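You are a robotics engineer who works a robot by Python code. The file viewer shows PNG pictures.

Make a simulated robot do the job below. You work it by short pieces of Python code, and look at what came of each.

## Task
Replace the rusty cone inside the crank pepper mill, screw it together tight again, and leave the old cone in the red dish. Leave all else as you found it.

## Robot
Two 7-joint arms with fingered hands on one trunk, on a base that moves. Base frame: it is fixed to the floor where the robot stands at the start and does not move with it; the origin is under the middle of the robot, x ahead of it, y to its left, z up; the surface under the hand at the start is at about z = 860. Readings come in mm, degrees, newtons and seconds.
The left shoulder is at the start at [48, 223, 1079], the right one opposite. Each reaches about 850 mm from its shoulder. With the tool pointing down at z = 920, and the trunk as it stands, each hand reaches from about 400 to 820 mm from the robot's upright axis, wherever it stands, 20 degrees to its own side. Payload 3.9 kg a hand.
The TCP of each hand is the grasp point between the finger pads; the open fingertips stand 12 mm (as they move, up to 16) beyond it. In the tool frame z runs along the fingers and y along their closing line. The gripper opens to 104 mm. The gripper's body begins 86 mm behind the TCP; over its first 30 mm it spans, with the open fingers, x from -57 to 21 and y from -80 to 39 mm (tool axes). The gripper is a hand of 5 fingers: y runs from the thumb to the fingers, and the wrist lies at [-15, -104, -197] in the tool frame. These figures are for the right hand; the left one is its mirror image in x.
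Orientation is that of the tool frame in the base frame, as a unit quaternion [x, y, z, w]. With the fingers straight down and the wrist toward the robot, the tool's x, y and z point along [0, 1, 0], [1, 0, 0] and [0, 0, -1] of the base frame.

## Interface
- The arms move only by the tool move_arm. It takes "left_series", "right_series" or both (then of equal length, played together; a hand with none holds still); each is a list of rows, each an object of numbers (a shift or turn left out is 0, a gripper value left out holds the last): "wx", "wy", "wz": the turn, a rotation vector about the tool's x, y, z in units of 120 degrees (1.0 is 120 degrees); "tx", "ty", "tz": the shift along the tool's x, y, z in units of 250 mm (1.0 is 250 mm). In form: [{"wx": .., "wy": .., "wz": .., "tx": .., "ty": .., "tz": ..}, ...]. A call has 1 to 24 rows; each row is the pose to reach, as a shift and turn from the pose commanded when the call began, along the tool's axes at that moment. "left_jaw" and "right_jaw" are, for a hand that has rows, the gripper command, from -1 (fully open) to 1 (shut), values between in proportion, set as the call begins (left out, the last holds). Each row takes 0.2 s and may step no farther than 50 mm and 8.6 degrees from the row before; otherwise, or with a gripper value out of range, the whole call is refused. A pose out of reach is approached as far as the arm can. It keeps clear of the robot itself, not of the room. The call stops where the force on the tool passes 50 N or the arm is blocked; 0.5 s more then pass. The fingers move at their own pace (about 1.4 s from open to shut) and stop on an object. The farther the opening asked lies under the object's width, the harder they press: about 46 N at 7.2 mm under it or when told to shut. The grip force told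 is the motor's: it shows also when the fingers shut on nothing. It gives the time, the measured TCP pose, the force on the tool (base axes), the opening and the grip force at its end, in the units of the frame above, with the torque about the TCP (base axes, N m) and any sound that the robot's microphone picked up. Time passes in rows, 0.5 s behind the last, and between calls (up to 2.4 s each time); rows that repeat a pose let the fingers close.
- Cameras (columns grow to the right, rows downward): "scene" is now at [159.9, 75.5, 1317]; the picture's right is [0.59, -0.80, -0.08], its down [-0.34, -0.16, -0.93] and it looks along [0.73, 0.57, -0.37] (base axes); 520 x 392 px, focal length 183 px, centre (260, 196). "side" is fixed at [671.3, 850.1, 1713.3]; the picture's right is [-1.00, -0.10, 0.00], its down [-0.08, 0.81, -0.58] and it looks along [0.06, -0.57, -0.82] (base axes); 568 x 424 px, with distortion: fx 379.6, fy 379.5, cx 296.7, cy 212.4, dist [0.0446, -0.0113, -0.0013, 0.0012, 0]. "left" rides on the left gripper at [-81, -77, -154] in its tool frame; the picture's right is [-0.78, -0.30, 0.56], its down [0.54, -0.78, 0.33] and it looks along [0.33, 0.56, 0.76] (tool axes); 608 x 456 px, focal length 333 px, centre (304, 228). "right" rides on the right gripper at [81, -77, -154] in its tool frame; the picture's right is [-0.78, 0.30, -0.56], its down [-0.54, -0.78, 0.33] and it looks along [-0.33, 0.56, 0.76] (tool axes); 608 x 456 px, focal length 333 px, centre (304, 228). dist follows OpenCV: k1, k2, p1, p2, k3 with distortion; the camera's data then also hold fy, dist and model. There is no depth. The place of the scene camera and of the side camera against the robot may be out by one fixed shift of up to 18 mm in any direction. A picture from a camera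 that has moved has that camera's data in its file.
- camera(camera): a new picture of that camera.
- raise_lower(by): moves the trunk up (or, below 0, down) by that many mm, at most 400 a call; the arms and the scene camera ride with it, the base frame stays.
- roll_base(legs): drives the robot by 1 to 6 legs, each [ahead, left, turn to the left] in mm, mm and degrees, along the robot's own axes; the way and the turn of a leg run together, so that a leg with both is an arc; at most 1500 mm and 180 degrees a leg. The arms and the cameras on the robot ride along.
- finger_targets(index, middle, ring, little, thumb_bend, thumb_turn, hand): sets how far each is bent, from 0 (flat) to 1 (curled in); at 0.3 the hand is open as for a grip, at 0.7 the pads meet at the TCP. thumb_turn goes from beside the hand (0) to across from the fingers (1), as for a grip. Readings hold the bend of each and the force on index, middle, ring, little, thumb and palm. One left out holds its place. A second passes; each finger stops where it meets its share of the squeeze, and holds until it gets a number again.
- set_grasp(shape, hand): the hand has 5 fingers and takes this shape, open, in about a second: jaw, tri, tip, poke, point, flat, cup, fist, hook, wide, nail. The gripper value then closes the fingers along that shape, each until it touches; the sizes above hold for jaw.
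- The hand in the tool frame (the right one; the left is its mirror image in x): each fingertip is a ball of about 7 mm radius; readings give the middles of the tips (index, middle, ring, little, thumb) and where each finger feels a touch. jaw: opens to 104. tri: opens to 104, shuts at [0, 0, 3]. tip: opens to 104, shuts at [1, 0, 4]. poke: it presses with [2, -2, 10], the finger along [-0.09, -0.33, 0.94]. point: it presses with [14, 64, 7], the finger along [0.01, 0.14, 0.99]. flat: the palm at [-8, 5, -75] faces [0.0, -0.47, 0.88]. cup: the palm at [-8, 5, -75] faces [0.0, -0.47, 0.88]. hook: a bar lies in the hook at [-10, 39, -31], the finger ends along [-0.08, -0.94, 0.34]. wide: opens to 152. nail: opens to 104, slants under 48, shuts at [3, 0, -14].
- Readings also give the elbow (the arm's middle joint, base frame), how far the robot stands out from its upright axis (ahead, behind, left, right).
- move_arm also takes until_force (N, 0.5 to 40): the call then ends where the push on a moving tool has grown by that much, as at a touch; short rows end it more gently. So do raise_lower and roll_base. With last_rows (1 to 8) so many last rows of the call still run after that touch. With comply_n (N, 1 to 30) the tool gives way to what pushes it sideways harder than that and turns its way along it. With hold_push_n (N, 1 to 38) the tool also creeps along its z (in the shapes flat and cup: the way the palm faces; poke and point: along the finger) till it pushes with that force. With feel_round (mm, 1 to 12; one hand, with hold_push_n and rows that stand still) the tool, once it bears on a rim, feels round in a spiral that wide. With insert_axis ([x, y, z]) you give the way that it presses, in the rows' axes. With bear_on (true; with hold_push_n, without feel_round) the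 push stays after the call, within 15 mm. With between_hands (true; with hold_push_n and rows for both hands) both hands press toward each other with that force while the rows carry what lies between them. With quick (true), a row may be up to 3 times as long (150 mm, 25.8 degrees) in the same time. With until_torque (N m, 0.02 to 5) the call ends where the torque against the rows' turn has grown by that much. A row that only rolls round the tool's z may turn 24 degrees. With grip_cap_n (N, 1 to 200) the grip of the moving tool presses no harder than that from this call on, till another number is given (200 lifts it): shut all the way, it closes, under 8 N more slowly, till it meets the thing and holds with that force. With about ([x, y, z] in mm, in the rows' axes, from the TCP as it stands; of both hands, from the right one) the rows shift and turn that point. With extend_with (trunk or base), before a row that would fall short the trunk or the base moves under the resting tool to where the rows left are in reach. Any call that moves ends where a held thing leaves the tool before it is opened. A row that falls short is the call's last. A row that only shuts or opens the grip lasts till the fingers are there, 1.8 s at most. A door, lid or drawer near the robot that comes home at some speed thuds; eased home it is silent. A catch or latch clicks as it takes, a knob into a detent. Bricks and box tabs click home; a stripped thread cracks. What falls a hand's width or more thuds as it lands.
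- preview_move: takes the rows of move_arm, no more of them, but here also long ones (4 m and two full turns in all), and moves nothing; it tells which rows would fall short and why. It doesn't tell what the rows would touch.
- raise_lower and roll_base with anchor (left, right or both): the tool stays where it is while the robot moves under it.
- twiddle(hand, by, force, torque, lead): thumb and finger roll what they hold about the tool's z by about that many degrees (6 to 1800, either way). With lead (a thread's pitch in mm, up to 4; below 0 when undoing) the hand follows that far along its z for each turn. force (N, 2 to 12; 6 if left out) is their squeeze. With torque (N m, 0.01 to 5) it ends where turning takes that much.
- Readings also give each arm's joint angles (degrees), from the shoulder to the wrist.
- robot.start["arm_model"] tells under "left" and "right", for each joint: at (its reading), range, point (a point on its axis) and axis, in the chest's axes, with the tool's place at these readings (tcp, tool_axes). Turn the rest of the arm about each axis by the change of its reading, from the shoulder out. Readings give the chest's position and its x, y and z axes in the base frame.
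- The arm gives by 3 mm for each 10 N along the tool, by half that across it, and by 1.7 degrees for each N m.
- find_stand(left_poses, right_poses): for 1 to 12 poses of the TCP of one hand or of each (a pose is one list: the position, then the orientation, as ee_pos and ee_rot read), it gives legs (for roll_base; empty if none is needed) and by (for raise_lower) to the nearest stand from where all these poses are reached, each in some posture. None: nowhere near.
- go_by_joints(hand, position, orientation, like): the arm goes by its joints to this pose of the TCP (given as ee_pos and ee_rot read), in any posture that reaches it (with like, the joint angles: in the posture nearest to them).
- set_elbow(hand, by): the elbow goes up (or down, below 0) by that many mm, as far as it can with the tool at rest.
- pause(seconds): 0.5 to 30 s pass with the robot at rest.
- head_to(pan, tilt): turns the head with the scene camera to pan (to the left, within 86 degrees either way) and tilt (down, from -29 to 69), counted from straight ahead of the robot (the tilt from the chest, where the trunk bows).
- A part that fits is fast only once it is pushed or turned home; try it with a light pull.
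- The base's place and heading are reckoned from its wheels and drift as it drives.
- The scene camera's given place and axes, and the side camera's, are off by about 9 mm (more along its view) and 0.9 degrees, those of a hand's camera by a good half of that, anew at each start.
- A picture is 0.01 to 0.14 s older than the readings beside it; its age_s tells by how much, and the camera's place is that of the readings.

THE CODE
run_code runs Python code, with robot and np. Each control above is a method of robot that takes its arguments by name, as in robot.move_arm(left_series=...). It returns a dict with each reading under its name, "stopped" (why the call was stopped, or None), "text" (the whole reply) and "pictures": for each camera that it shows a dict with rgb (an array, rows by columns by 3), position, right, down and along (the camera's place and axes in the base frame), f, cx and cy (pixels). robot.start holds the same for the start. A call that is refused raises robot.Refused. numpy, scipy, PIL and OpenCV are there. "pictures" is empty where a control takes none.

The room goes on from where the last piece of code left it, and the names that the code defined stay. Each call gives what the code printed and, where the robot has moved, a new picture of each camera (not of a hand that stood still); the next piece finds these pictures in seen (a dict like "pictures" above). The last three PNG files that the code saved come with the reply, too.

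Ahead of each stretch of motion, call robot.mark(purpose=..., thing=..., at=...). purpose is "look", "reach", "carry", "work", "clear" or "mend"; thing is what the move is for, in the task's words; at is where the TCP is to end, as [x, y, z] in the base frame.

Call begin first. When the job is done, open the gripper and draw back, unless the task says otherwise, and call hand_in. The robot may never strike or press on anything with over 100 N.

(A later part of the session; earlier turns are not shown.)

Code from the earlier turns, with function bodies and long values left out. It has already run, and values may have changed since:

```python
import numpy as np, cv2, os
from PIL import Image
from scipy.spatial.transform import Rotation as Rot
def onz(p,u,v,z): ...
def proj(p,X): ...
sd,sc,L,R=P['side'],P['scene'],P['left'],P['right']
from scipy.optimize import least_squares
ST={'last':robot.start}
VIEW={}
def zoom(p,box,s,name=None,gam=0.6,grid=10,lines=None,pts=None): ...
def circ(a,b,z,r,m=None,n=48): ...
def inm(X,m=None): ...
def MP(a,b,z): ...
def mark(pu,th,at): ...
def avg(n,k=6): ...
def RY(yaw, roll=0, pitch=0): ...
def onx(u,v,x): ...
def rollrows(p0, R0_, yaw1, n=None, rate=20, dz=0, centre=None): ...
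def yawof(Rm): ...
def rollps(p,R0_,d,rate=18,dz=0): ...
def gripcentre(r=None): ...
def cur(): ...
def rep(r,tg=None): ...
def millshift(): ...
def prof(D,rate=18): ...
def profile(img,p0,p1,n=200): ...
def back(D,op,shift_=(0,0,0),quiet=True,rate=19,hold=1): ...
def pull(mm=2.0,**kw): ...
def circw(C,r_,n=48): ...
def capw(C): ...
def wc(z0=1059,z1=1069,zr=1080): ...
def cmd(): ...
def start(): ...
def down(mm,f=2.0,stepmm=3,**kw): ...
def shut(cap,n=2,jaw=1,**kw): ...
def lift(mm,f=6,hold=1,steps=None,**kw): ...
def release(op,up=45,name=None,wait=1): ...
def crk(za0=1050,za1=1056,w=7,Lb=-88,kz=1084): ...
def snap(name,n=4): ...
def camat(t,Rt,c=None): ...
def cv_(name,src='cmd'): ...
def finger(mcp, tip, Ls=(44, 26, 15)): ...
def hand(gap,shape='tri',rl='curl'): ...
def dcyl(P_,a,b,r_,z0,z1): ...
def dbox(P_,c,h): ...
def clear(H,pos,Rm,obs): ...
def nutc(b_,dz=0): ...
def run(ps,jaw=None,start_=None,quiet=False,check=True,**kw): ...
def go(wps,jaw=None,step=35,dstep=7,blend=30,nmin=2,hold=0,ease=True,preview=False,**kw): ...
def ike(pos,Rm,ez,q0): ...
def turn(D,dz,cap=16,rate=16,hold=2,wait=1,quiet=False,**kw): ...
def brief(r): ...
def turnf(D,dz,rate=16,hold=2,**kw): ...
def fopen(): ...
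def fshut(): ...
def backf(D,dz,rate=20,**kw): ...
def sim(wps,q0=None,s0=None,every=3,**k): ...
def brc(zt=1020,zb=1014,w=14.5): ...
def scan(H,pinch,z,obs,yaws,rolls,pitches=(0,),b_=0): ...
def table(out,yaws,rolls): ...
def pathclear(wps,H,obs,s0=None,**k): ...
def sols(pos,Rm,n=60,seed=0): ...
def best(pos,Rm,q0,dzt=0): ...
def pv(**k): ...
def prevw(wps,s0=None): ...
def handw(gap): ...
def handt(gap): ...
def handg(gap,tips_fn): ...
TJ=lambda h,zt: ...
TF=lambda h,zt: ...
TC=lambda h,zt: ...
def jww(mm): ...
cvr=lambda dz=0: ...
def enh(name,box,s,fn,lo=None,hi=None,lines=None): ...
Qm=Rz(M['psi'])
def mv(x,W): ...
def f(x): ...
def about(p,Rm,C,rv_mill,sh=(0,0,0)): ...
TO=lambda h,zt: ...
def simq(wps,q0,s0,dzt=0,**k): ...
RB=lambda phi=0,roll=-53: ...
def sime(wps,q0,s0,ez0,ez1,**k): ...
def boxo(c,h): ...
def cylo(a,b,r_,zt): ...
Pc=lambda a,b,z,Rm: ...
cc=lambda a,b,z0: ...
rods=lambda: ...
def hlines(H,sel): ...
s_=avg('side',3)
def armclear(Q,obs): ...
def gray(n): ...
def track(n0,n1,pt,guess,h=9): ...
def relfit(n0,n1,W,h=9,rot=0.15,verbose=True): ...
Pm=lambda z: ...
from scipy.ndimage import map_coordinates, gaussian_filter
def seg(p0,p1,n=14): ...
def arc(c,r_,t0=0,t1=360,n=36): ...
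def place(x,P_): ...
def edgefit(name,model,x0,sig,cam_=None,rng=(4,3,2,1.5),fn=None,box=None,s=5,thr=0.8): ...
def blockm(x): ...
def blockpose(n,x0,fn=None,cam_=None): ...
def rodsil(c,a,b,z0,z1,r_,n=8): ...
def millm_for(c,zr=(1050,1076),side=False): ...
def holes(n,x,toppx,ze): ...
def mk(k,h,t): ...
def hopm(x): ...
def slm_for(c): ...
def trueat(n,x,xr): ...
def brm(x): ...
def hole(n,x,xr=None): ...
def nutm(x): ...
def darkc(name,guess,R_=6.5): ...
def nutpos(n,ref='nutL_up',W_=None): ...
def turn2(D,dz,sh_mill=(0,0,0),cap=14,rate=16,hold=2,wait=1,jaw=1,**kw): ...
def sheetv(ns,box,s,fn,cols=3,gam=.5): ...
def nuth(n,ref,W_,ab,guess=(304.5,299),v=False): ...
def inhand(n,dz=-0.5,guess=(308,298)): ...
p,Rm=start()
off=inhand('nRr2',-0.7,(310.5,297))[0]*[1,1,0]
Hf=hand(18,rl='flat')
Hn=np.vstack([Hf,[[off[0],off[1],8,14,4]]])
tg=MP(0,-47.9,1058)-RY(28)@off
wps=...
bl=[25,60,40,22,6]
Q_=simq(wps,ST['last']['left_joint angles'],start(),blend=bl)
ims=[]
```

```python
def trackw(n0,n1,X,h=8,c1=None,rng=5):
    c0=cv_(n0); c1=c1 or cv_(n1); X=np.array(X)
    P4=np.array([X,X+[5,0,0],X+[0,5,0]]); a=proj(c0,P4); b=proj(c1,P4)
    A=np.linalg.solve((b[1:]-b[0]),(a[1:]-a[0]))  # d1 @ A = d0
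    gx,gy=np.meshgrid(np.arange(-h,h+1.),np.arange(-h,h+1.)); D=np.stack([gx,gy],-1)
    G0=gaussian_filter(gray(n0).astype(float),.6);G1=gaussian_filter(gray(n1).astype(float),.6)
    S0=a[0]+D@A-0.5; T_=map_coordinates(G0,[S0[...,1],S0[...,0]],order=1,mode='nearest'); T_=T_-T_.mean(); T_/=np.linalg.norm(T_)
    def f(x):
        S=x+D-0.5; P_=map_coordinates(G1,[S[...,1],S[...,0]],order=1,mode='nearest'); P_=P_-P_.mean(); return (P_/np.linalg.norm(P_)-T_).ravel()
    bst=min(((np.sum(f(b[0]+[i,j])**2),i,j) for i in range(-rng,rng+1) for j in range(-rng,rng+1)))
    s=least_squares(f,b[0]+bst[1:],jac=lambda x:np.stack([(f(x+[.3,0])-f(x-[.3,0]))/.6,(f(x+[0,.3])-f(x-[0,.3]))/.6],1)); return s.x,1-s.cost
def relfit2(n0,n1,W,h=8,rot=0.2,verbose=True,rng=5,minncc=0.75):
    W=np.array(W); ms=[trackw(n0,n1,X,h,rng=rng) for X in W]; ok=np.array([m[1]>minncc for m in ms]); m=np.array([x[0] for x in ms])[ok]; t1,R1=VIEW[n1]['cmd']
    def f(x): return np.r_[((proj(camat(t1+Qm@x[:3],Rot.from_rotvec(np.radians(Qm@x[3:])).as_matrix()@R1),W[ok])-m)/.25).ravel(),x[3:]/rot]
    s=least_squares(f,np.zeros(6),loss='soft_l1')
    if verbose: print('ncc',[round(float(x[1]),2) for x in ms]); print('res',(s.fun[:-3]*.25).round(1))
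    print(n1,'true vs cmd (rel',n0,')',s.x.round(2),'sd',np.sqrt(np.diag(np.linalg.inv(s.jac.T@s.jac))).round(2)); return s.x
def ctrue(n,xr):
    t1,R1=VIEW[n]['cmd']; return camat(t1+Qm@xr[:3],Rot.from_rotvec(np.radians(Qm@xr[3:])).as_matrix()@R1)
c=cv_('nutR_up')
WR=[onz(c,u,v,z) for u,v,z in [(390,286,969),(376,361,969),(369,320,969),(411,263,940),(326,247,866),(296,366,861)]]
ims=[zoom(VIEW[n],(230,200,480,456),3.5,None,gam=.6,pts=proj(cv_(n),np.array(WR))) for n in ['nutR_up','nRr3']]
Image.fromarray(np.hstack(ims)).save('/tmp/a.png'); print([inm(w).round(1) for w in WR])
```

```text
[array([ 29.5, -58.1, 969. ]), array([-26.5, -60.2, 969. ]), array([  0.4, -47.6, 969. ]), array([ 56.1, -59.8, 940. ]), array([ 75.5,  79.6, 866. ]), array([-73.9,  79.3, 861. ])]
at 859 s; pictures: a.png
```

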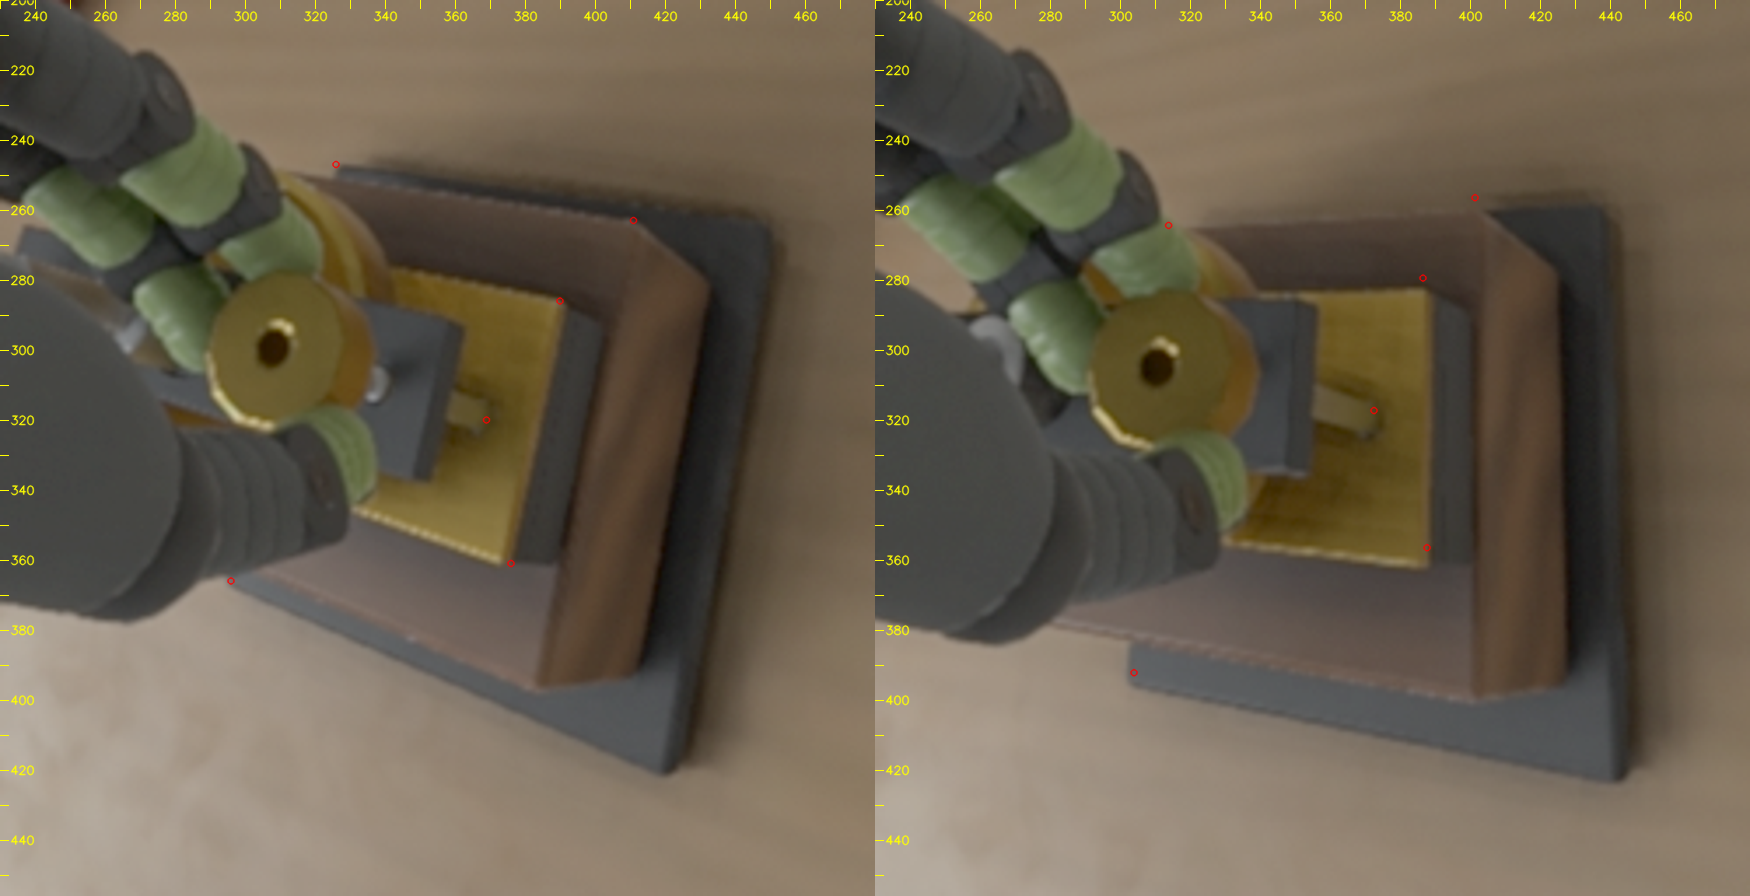

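```python
WR=[onz(c,u,v,z) for u,v,z in [(390,286,969),(376,361,969),(367,320,969),(411,263,940),(296,366,861),(450,264,866),(421,421,866),(384,396,940),(432,282,880),(412,393,880)]]
WB=[onz(c,u,v,1019.5) for u,v in [(355.5,290),(346,335.5)]]
xr=relfit2('nutR_up','nRr3',WR,rng=6)
ct=ctrue('nRr3',xr)
for X in WB:
    m,nc=trackw('nutR_up','nRr3',X,h=5,c1=ct); print(inm(X).round(1),'pred',proj(ct,X[None]).round(1),'meas',m.round(1),round(nc,2),inm(onz(ct,*m,1019.5)).round(1))
def nutxy(n,xr,dz,guess):
    uvh=darkc(n,guess); t=inm(VIEW[n]['cmd'][0]); X=inm(onz(ctrue(n,xr),*uvh,t[2]+xr[2]+dz)); print(n,uvh.round(1),X.round(2)); return X
nutxy('nRr3',xr,-0.7,(310.5,305))
for n in ['nutR_free','nutR_p','nutR4']:
    x_=relfit2('nutR_up',n,WR,verbose=False); nutxy(n,x_,0.3 if n!='nutR4' else -1.5,(307,299))
zoom(VIEW['nRr3'],(270,260,400,370),7,'/tmp/a.png',gam=.5,lines=[proj(ct,circ(0,-47.9,z,3)) for z in (1029,1019.5,969)]+[proj(ct,np.array([MP(14.6,-30,1019.5),MP(14.6,-59.7,1019.5),MP(-14.6,-59.7,1019.5),MP(-14.6,-30,1019.5)]))]);
```

```text
ncc [0.99, 0.98, 0.89, 0.45, 0.91, 0.99, 1.0, 0.91, 0.99, 0.99]
res [ -0.1  -0.   -2.   -0.2  -0.    2.2 -12.6  -2.6   0.1   0.    0.2   0.2
   0.9  -0.1  -0.1   1.    0.2  -0.2]
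nRr3 true vs cmd (rel nutR_up ) [ 3.11  0.99 -1.58 -0.12  0.03 -0.14] sd [0.25 0.41 0.58 0.12 0.1  0.12]
[  15.8  -56.7 1019.5] pred [355.4 287.2] meas [350.4 288.2] 0.65 [  15.2  -53.2 1019.5]
[ -13.3  -57.9 1019.5] pred [354.8 334.6] meas [353.6 326.5] 0.9 [  -8.6  -56.8 1019.5]
nRr3 [310.4 305.5] [  -1.71  -47.33 1055.42]
nutR_free true vs cmd (rel nutR_up ) [0.17 1.2  0.59 0.34 0.   0.13] sd [0.22 0.43 0.56 0.14 0.1  0.11]
nutR_free [307.2 300. ] [   0.68  -49.1  1042.59]
nutR_p true vs cmd (rel nutR_up ) [-1.56  0.24 -0.08  0.57  0.12  0.23] sd [0.2  0.32 0.49 0.1  0.09 0.07]
nutR_p [307.6 297.7] [   0.3   -49.9  1040.92]
nutR4 true vs cmd (rel nutR_up ) [-0.41 -0.49  0.85  0.16  0.08 -0.02] sd [0.24 0.47 0.68 0.14 0.11 0.09]
nutR4 [305.1 299.2] [   0.18  -47.91 1036.05]
at 859 s; pictures: a.png
```

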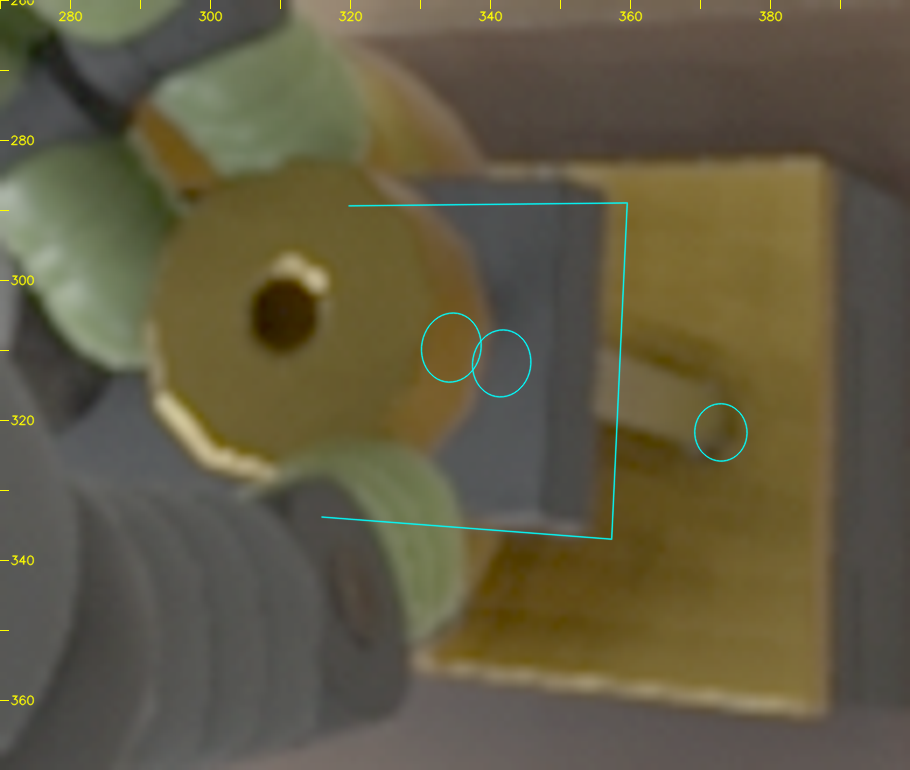

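```python
ims=[]
for n in ['nL0','nLr5','nLr7','nLr8','nLr9','nLr11']:
    c=cv_(n); q_=proj(c,MP(0,-47.9,1019.5)[None])[0]; b=(int(q_[0])-50,int(q_[1])-35,int(q_[0])+50,int(q_[1])+75)
    im=zoom(VIEW[n],b,5.5,None,gam=.5,lines=[proj(c,circ(0,-47.9,z,3)) for z in (1029,1019.5)]+[proj(c,np.array([MP(14.6,-10,1019.5),MP(14.6,-59.7,1019.5),MP(-14.6,-59.7,1019.5),MP(-14.6,-10,1019.5)]))]).copy()
    cv2.putText(im,n,(40,im.shape[0]-10),0,.7,(0,255,255),2); ims.append(im)
Image.fromarray(np.vstack([np.hstack(ims[:3]),np.hstack(ims[3:])])).save('/tmp/a.png')
s_=avg('side',5); sc=avg('scene',5)
zoom(s_,(255,140,335,250),9,'/tmp/b.png',gam=.5); zoom(sc,(170,235,240,325),11,'/tmp/c.png',gam=.5);
```

```text
Traceback (most recent call last):
  File "code221", line 3, in <module>
    c=cv_(n); q_=proj(c,MP(0,-47.9,1019.5)[None])[0]; b=(int(q_[0])-50,int(q_[1])-35,int(q_[0])+50,int(q_[1])+75)
                                                             ~~^^^
IndexError: invalid index to scalar variable.
at 859 s; pictures: none, as the robot has not moved
```

```python
ims=[]
for n in ['nL0','nLr5','nLr7','nLr8','nLr9','nLr11']:
    c=cv_(n); q_=np.ravel(proj(c,MP(0,-47.9,1019.5)[None])); b=(int(q_[0])-50,int(q_[1])-35,int(q_[0])+50,int(q_[1])+75)
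    im=zoom(VIEW[n],b,5.5,None,gam=.5,lines=[proj(c,circ(0,-47.9,z,3)) for z in (1029,1019.5)]+[proj(c,np.array([MP(14.6,-10,1019.5),MP(14.6,-59.7,1019.5),MP(-14.6,-59.7,1019.5),MP(-14.6,-10,1019.5)]))]).copy()
    cv2.putText(im,n,(40,im.shape[0]-10),0,.7,(0,255,255),2); ims.append(im)
Image.fromarray(np.vstack([np.hstack(ims[:3]),np.hstack(ims[3:])])).save('/tmp/a.png')
s_=avg('side',5); sc=avg('scene',5)
zoom(s_,(255,140,335,250),9,'/tmp/b.png',gam=.5); zoom(sc,(170,235,240,325),11,'/tmp/c.png',gam=.5);
```

```text
at 859 s; pictures: a.png, b.png, c.png
```

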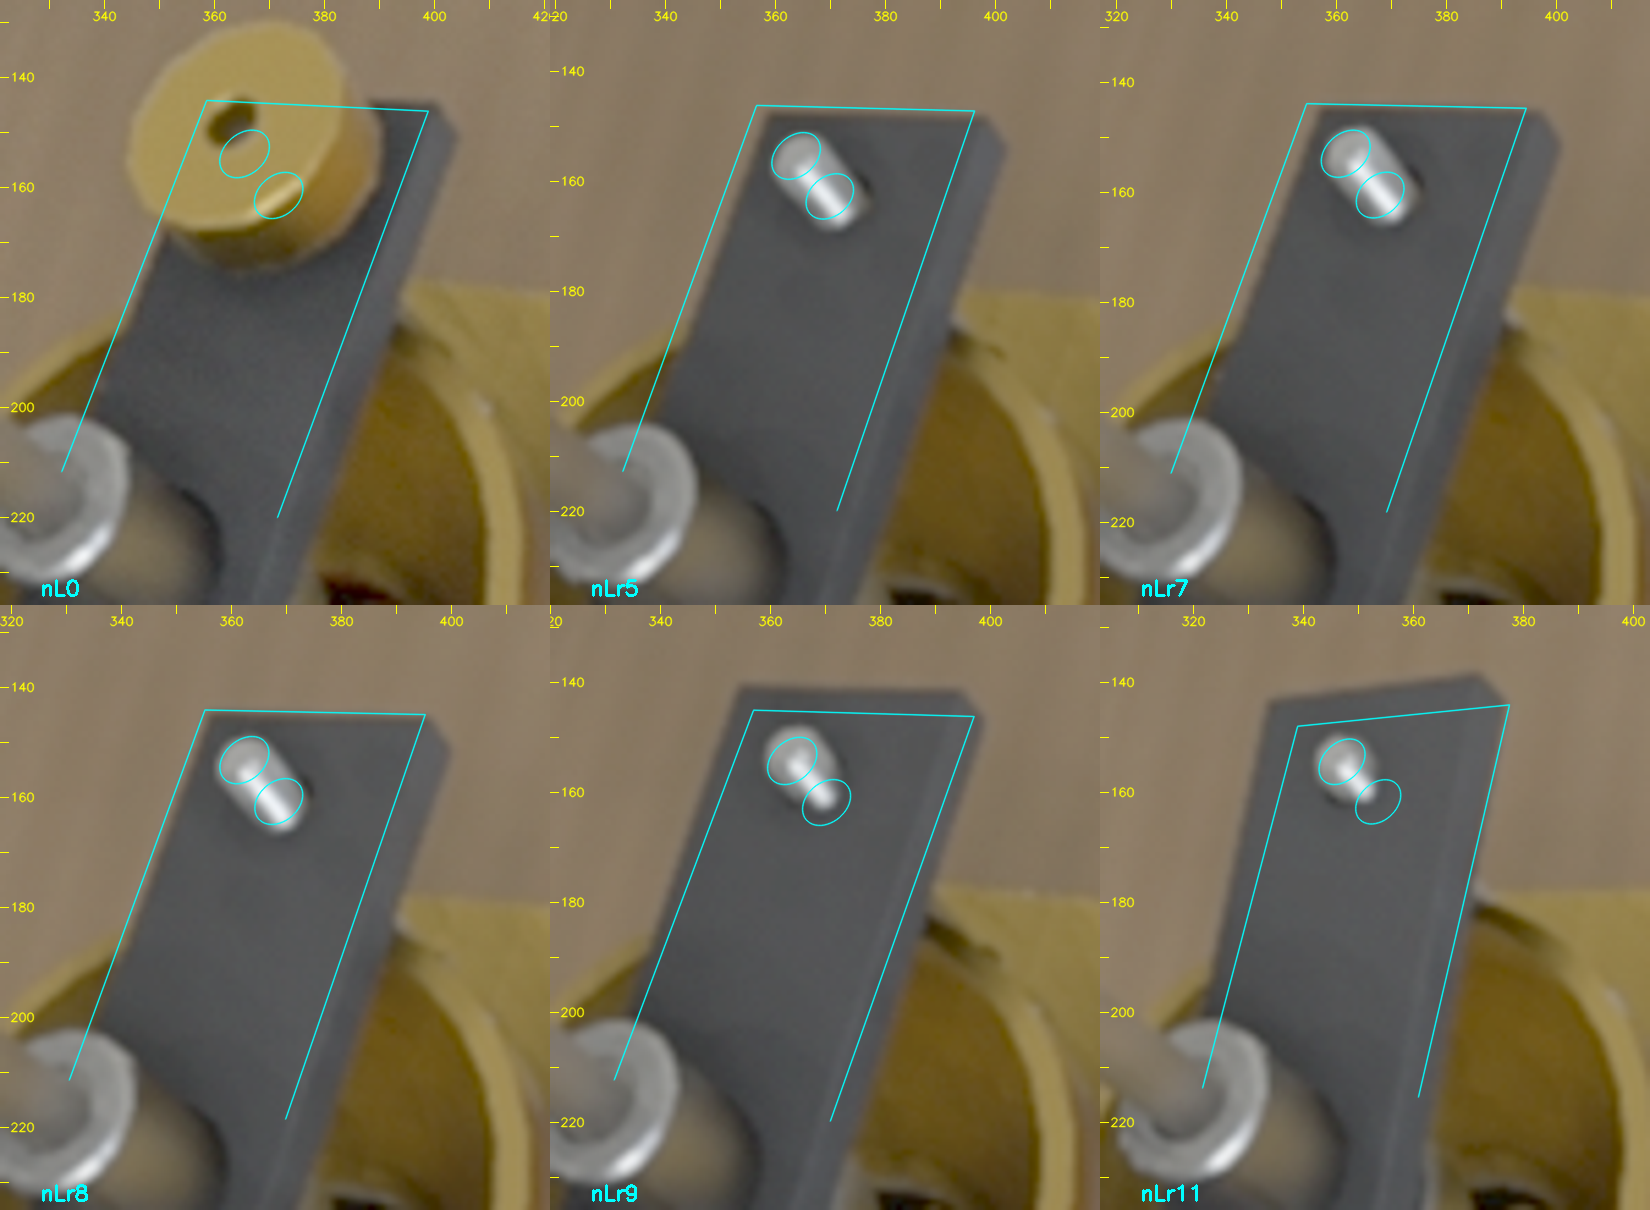

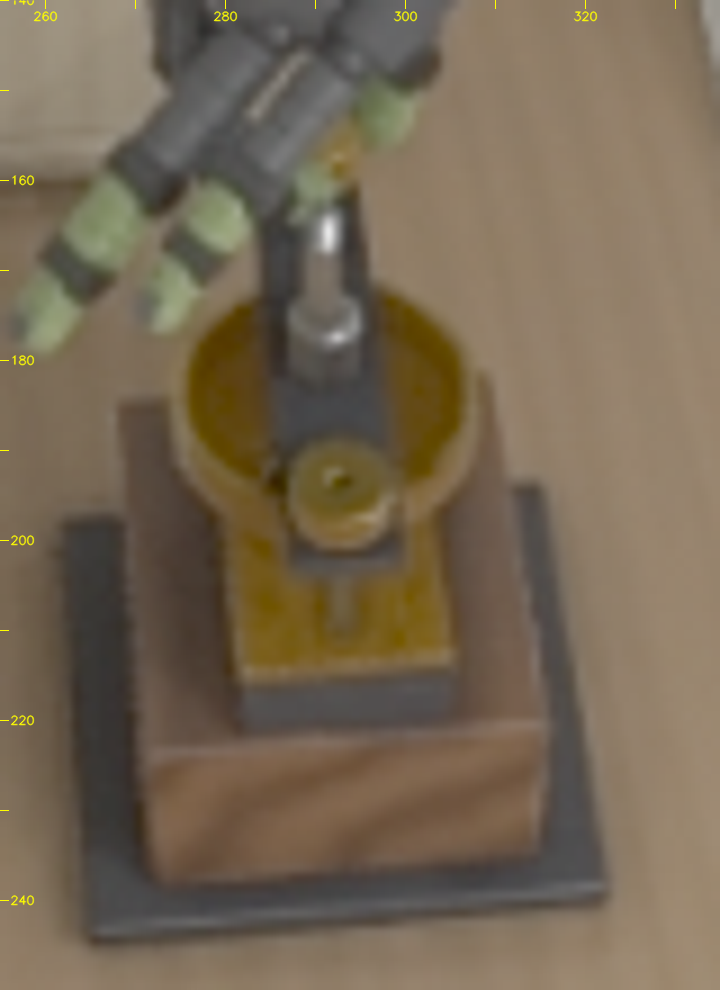

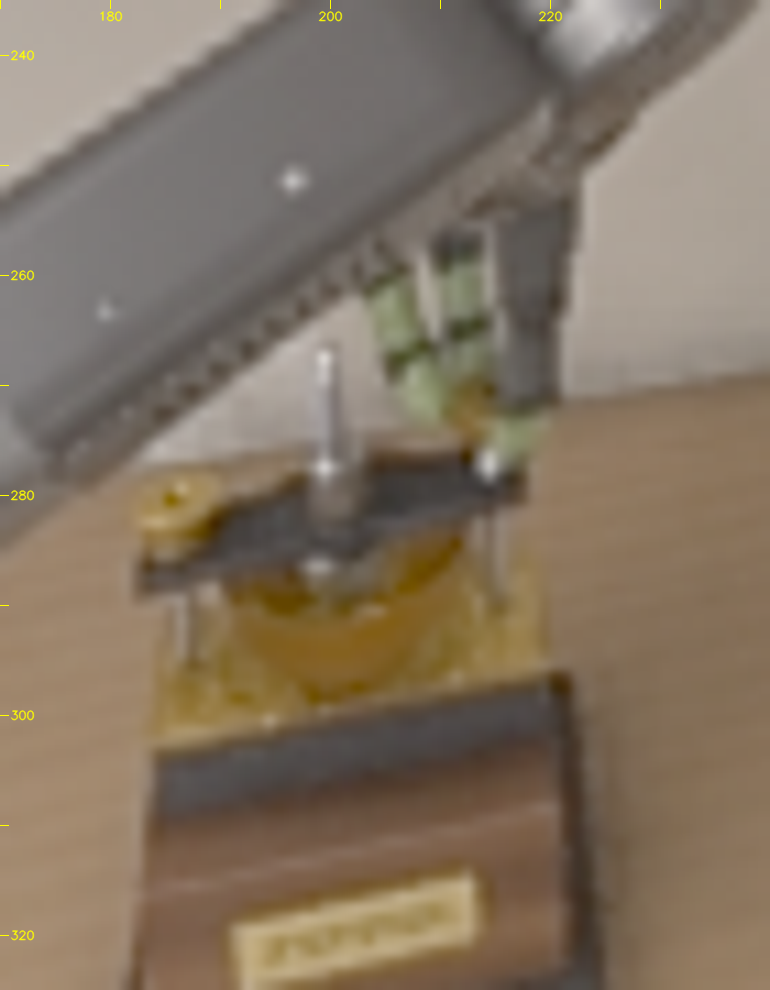

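```python
p,Rm=start(); print(inm(p))
ps=[(p+Qm@[1.0,-0.5,-2],Rm),(p+Qm@[2.0,-1.0,-5],Rm),(p+Qm@[2.1,-1.1,-7.5],Rm),(p+Qm@[2.1,-1.1,-9],Rm),(p+Qm@[2.1,-1.1,-9],Rm)]
r=run(ps,until_force=2.5); snap('nRr4')
xr=relfit2('nutR_up','nRr4',[WR[i] for i in (0,1,2,5,6,7,8,9)],rng=6); print(inhand('nRr4',-0.7,(310.5,305)))
nutxy('nRr4',xr,-0.7,(310.5,305)); ct=ctrue('nRr4',xr)
zoom(VIEW['nRr4'],(270,260,400,370),7,'/tmp/a.png',gam=.5,lines=[proj(ct,circ(0,-47.9,z,3)) for z in (1029,969)]);
```

```text
[  -1.95  -44.19 1057.7 ]
t 860.1 stop None | mill [   1.1   -45.78 1049.59] yaw 27.8 err [ 0.95 -0.48  0.89] rot [ 0.01  0.11 -0.17] F [ 0.22  0.57 -0.2 ]  Tq [ 0.05  0.02 -0.02] gap 20.2 gf 8.3 ff [4.1, 4.5, 0.1, 0.1, 7.6, 0.1] tips [[-6.6, 11.9, 5.3], [11.3, 7.1, 4.5], [-0.9, -22.5, 4.4]] [[-6.4, 7.9, 5.0], [6.5, 4.3, 4.1], None, None, [-1.3, -17.4, 3.9]]
   joints [42.4, 62.2, -23.5, 94.6, 29.9, -111.9, 81.7] elbow [ 566.  314. 1141.]
ncc [0.99, 0.97, 0.89, 0.99, 0.99, 0.9, 0.99, 0.99]
res [-0.1 -0.1 -1.9 -0.6  0.4  2.1  0.1 -0.4 -0.1  0.1  0.5  0.1 -0.   0.7
 -0.  -0.1]
nRr4 true vs cmd (rel nutR_up ) [ 2.17  0.94  0.86 -0.09  0.07 -0.01] sd [0.3  0.47 0.73 0.13 0.13 0.1 ]
(array([-2.27, -4.48,  0.7 ]), array([310.3 , 305.54]))
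nRr4 [310.3 305.5] [  -0.57  -48.52 1048.86]
at 860 s; pictures: scene, left, side, a.png
```

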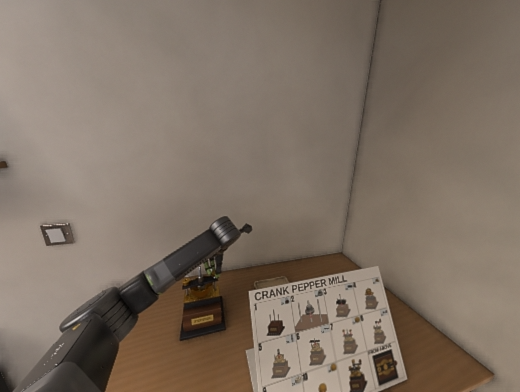

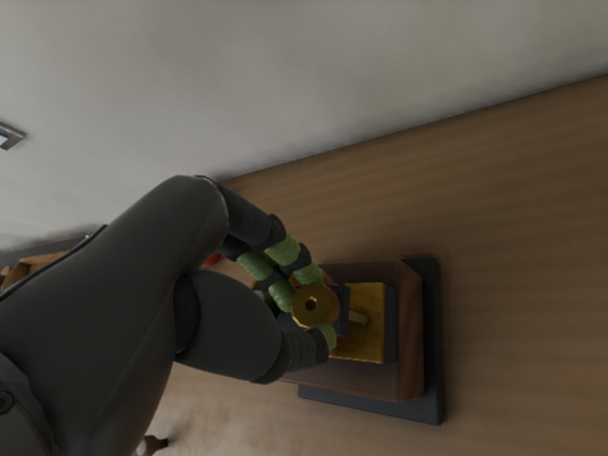

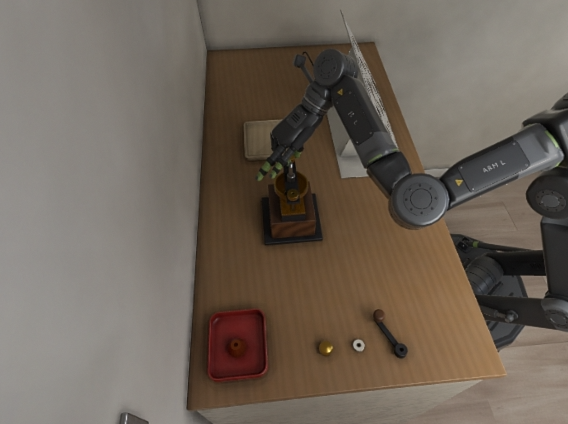

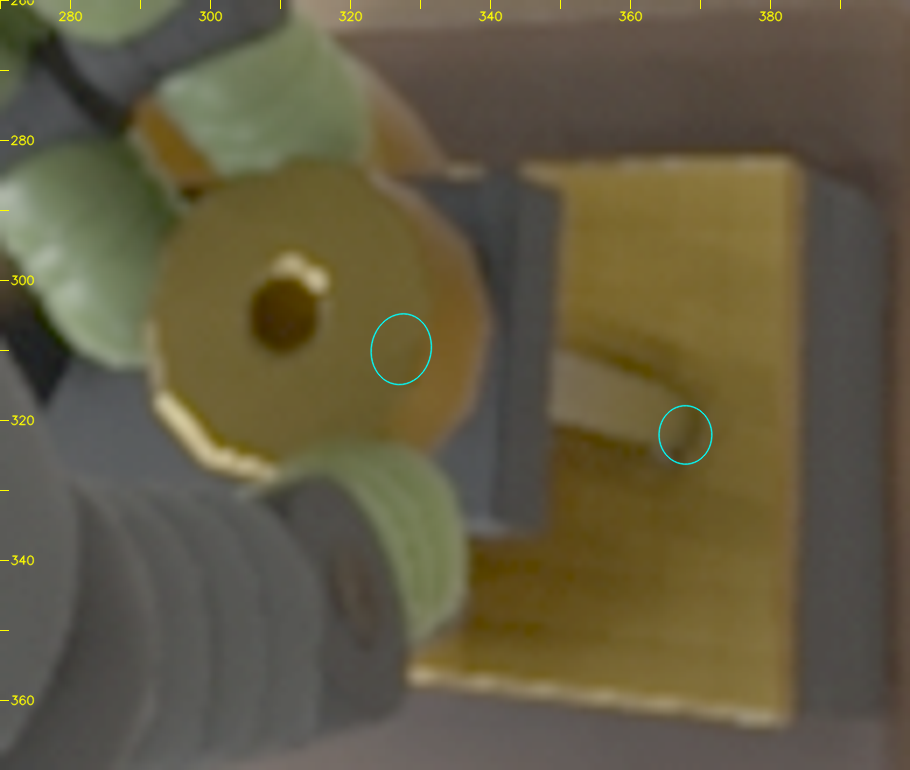

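```python
p,Rm=start(); print(inm(p))
ps=[(p+Qm@[0.8,-0.3,-0.8],Rm)]+[(p+Qm@[1.1,-0.4,-h],Rm) for h in (2,3.5,5,6.5,8,9.5,11,12)]
r=run(ps,until_force=2.5); snap('nRr5')
WR2=[WR[i] for i in (0,1,2,5,6,7,8,9)]
xr=relfit2('nutR_up','nRr5',WR2,rng=6); print(inhand('nRr5',0,(310.5,305)))
nutxy('nRr5',xr,0,(310.5,305)); ct=ctrue('nRr5',xr)
zoom(VIEW['nRr5'],(270,260,400,370),7,'/tmp/a.png',gam=.5,lines=[proj(ct,circ(0,-47.9,z,3)) for z in (1029,969)]);
sc=avg('scene',5); zoom(sc,(170,245,240,315),11,'/tmp/c.png',gam=.5);
```

```text
[   0.15  -45.36 1048.7 ]
t 861.9 stop stopped in row 6 (left hand): the force on the tool changed by as much as was asked; the commanded pose now lies on the row's line, as far along as the tool got | mill [   1.13  -45.21 1043.37] yaw 27.9 err [-0.12  0.55  6.67] rot [-0.02  0.14 -0.14] F [ 0.06  1.22 -0.1 ]  Tq [0.02 0.02 0.  ] gap 20.2 gf 8.6 ff [4.3, 4.7, 0.0, 0.1, 7.6, 0.0] tips [[-6.6, 13.9, 5.3], [11.3, 7.1, 4.5], [-0.9, -22.5, 4.4]] [[-6.0, 8.0, 4.2], [6.2, 3.6, 4.9], None, None, [-1.5, -17.1, 4.2]]
   > stopped in row 6 (left hand): the force on the tool changed by as much as was asked; the commanded pose now lies on the row's line, as far along as the tool got
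   joints [41.6, 62.2, -23.4, 94.4, 29.8, -111.2, 81.9] elbow [ 566.  315. 1136.]
ncc [0.99, 0.98, 0.88, 0.99, 0.99, 0.93, 0.99, 0.99]
res [-0.4 -0.2 -2.1 -0.5  0.5  2.1  0.  -0.2 -0.2  0.   0.6  0.2  0.1  0.9
  0.1 -0.1]
nRr5 true vs cmd (rel nutR_up ) [ 2.01  1.54  0.14 -0.15  0.03  0.04] sd [0.32 0.61 0.68 0.19 0.12 0.1 ]
(array([-2.86, -4.57, -0.  ]), array([310.51, 305.  ]))
nRr5 [310.5 305. ] [   0.45  -48.91 1044.84]
at 862 s; pictures: scene, left, side, a.png, c.png
```

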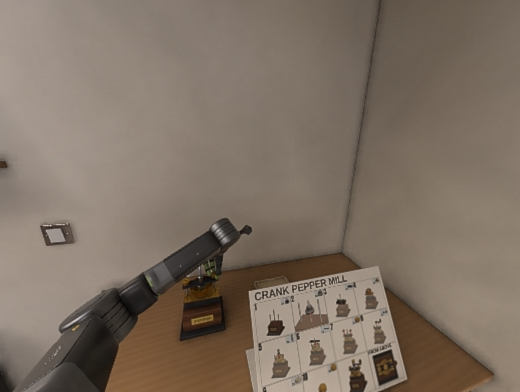

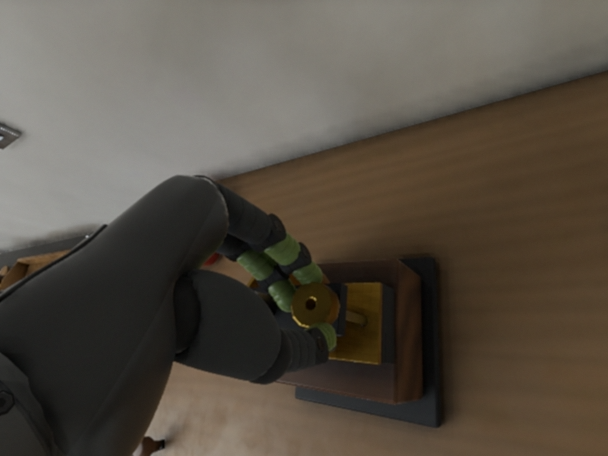

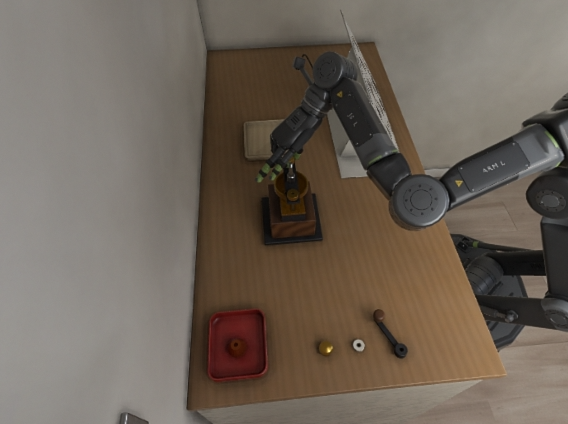

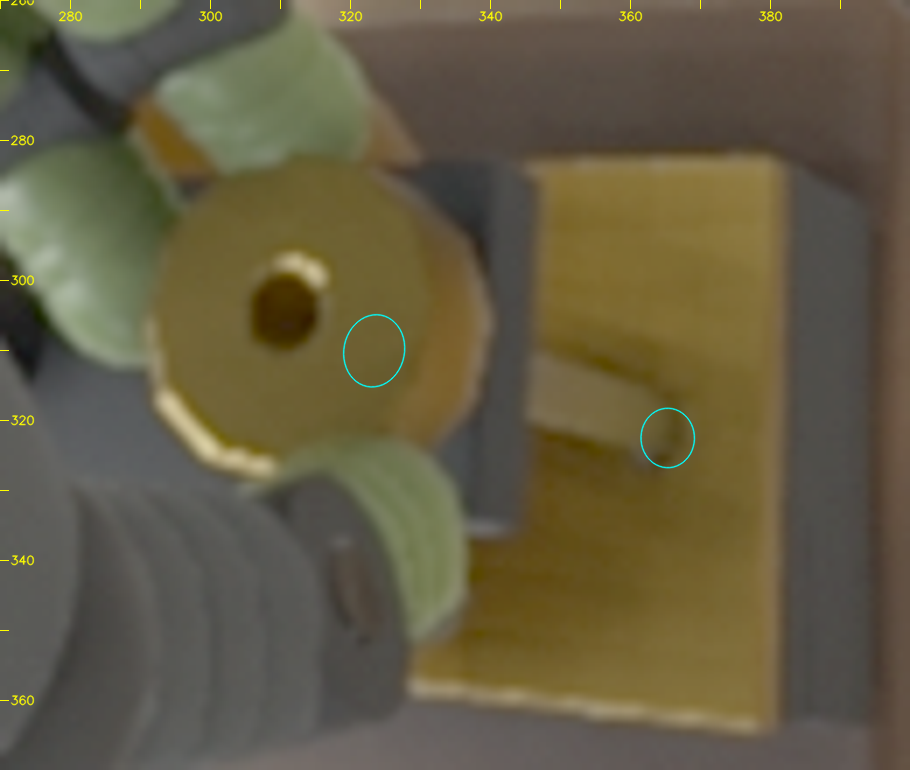

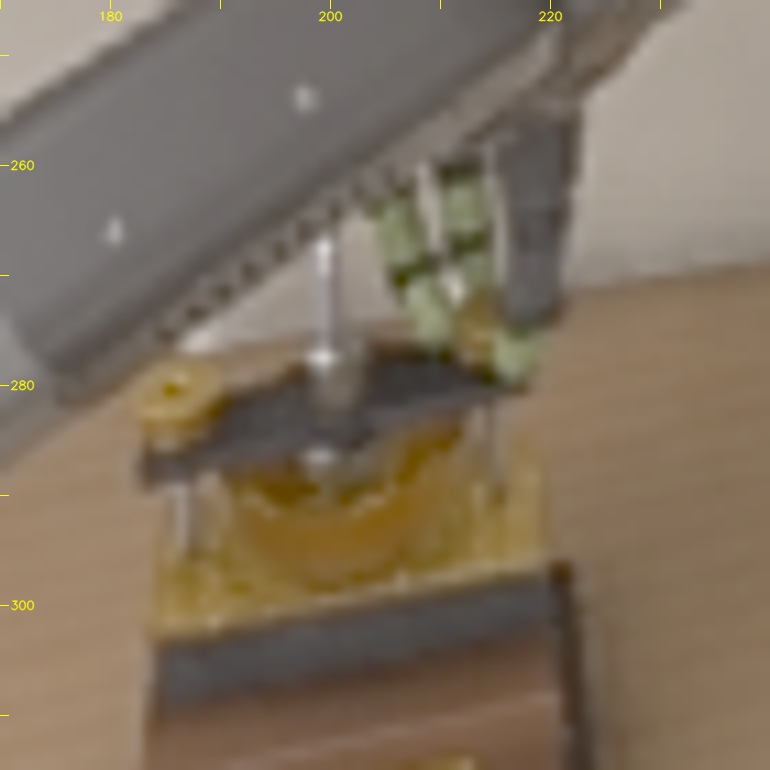

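```python
p,Rm=start(); print(inm(p))
ps=[(p+Qm@[0,0.6,-0.3],Rm)]+[(p+Qm@[0,0.7,-h],Rm) for h in (1.2,2.2,3.2,4.2,5.2,6.2,7.2,8)]
r=run(ps,until_force=3); snap('nRr6')
xr=relfit2('nutR_up','nRr6',WR2,rng=6); print(inhand('nRr6',0,(310.5,305)),inm(start()[0]))
nutxy('nRr6',xr,0,(310.5,305)); ct=ctrue('nRr6',xr)
sheetv(['nRr5','nRr6'],(270,260,390,370),7,'/tmp/a.png',cols=2)
```

```text
[   1.13  -45.78 1044.7 ]
t 864.9 stop stopped in row 9 (left hand): the force on the tool changed by as much as was asked; the commanded pose now lies on the row's line, as far along as the tool got | mill [   1.4   -44.62 1038.02] yaw 27.9 err [0.27 0.46 1.32] rot [-0.06  0.05 -0.14] F [0.91 1.85 0.1 ]  Tq [-0.02  0.02 -0.03] gap 20.7 gf 8.6 ff [5.1, 5.0, 0.0, 0.1, 7.0, 0.0] tips [[-7.8, 13.8, 5.0], [11.3, 7.1, 4.5], [-1.4, -21.2, 4.1]] [[-6.0, 8.7, 5.2], [7.4, 3.9, 3.8], None, None, [-1.3, -15.7, 4.3]]
   > stopped in row 9 (left hand): the force on the tool changed by as much as was asked; the commanded pose now lies on the row's line, as far along as the tool got
   joints [40.5, 62.3, -23.2, 94.6, 29.8, -110.5, 82.5] elbow [ 566.  318. 1136.]
ncc [0.99, 0.97, 0.89, 0.99, 0.99, 0.94, 0.99, 0.99]
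res [-0.1 -0.1 -2.1 -0.3  0.1  2.2 -0.  -0.5  0.  -0.   0.8 -0.1  0.3  0.8
 -0.2  0.2]
nRr6 true vs cmd (rel nutR_up ) [ 1.55  2.38 -0.35 -0.21  0.12  0.02] sd [0.27 0.46 0.73 0.14 0.13 0.1 ]
(array([-2.91, -3.57,  0.  ]), array([310.03, 303.34])) [   1.22  -45.14 1038.7 ]
nRr6 [310.  303.3] [   0.99  -46.99 1038.35]
at 865 s; pictures: scene, left, side, a.png
```

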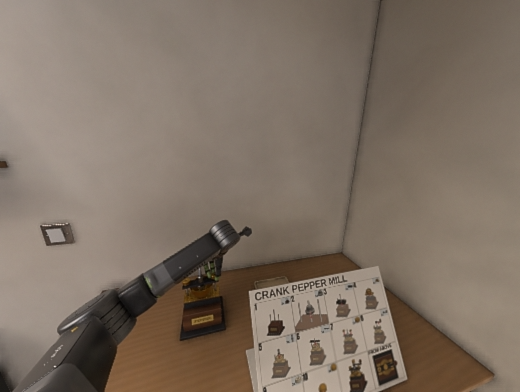

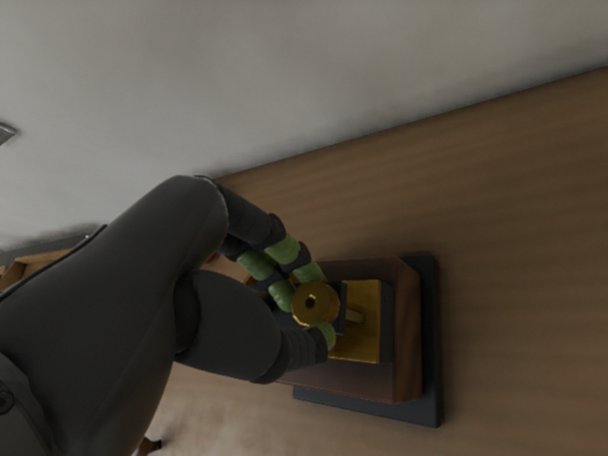

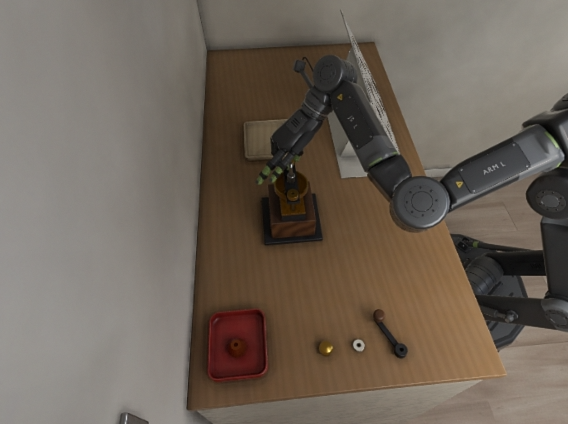

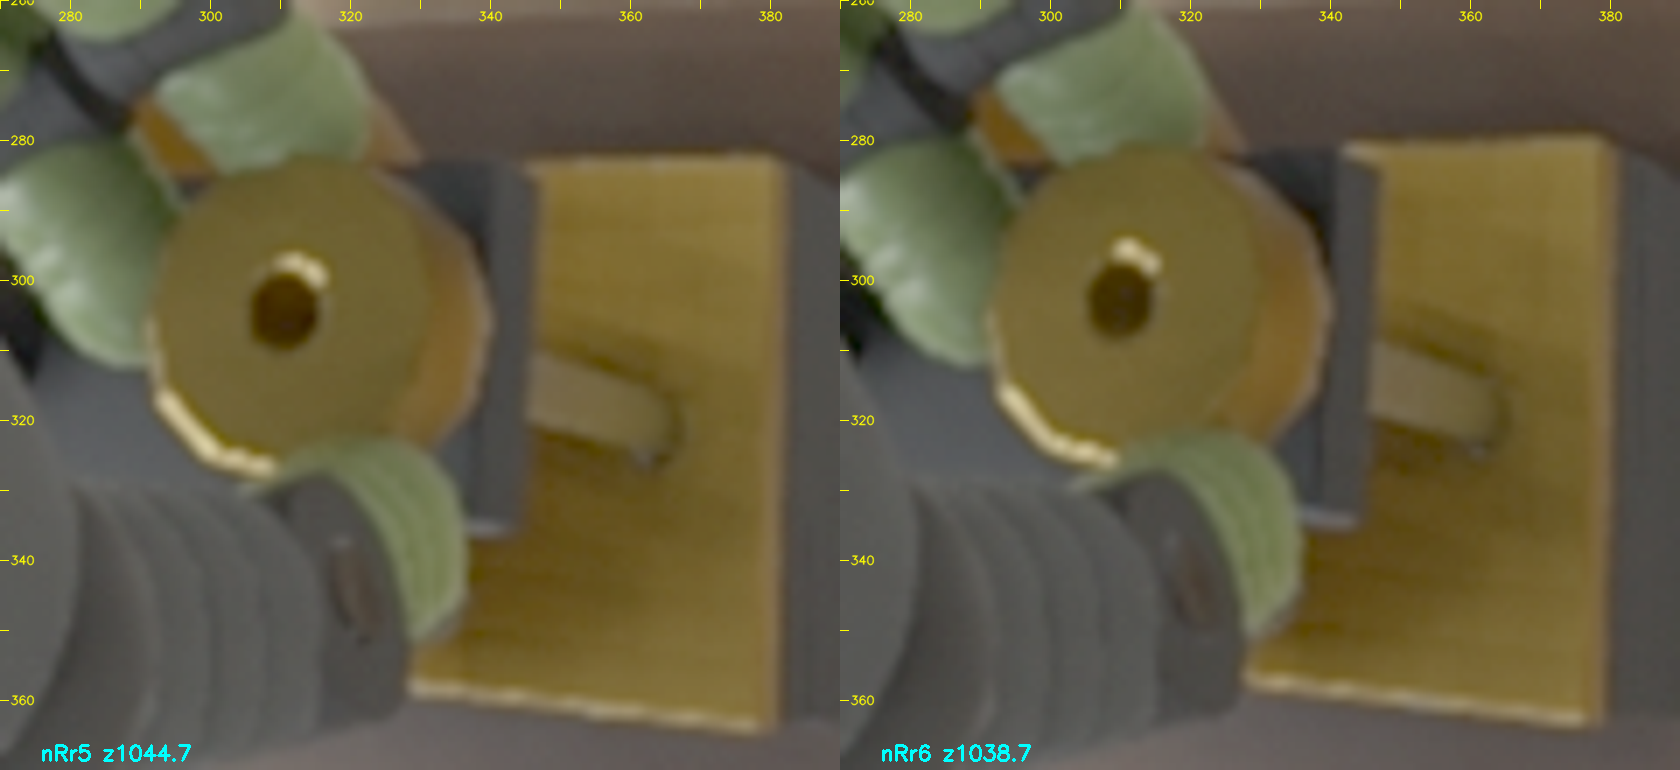

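```python
p,Rm=start(); ax=np.array([-2.9,-3.6,0]); C=p+Rm@ax
sh=np.array([0.2,0.6,-0.8]); ps=[(p+Qm@sh,Rm)]
for f_ in prof(82,7.5): ps.append(about(p,Rm,C,(0,0,-82*f_),sh+[0,0,-0.23*f_]))
ps+=[ps[-1]]*2
Hf=hand(20,rl='flat'); print(min(clear(Hf,p_,R_,['rod','sleeve'])[0] for p_,R_ in ps),len(ps))
print(simq([ps[5],ps[-1]],ST['last']['left_joint angles'],start())[::3,:11].round(0))
mark('work','right thumb nut',MP(0,-48,1034.7))
r=run(ps,until_torque=0.15); totR=82; brief(r); snap('nRr7'); print(inhand('nRr7',0,(310,303)),inm(start()[0]))
sheetv(['nR0','nRb','nRr7'],(260,250,400,370),4.5,'/tmp/a.png',cols=3)
```

```text
(9.8, 'rod', 'thumb') 15
[[  39.   63.  -23.   95.   31. -108.   81.    0.  563.  321. 1139.]
 [  32.   70.  -19.   99.   40.  -94.   68.    0.  556.  360. 1158.]
 [  23.   78.  -15.   99.   52.  -76.   53.    0.  547.  393. 1189.]
 [  15.   86.  -13.   96.   68.  -60.   31.    0.  541.  411. 1223.]
 [  14.   85.  -11.   90.   84.  -56.    3.    0.  541.  411. 1222.]]
t 867.9 stop None | mill [   4.47  -49.53 1037.84] yaw -54.3 err [0.4  0.46 0.17] rot [-0.23 -0.09 -0.3 ] F [ 3.06  1.38 -1.6 ] Fm [ 2.69  0.86 -1.36] Tq [ 0.02 -0.02  0.03] gap 20.5 gf 8.4 ff [4.8, 5.4, 0.1, 0.0, 7.0, 0.0] tips [[-7.8, 13.8, 5.0], [11.5, 6.3, 4.6], [-1.4, -21.2, 4.1]] [[-6.4, 9.2, 5.0], [7.2, 2.3, 3.3], None, None, [-0.8, -16.1, 4.0]]
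   joints [12.1, 85.1, -8.3, 89.7, 85.4, -56.4, -0.5] elbow [ 540.  412. 1221.]
t 867.9 None [   4.7  -49.2 1037.6] yaw -54.2 Fm [ 2.7  0.9 -1.4] Tz 0.03 gap 20.5 ff [4.8, 5.4, 0.1, 0.0, 7.0, 0.0] elb 1221 j6 -56.4 []
(array([-3.62, -3.63,  0.  ]), array([311.06, 302.84])) [   3.88  -49.86 1037.7 ]
at 868 s; pictures: scene, left, side, a.png
```

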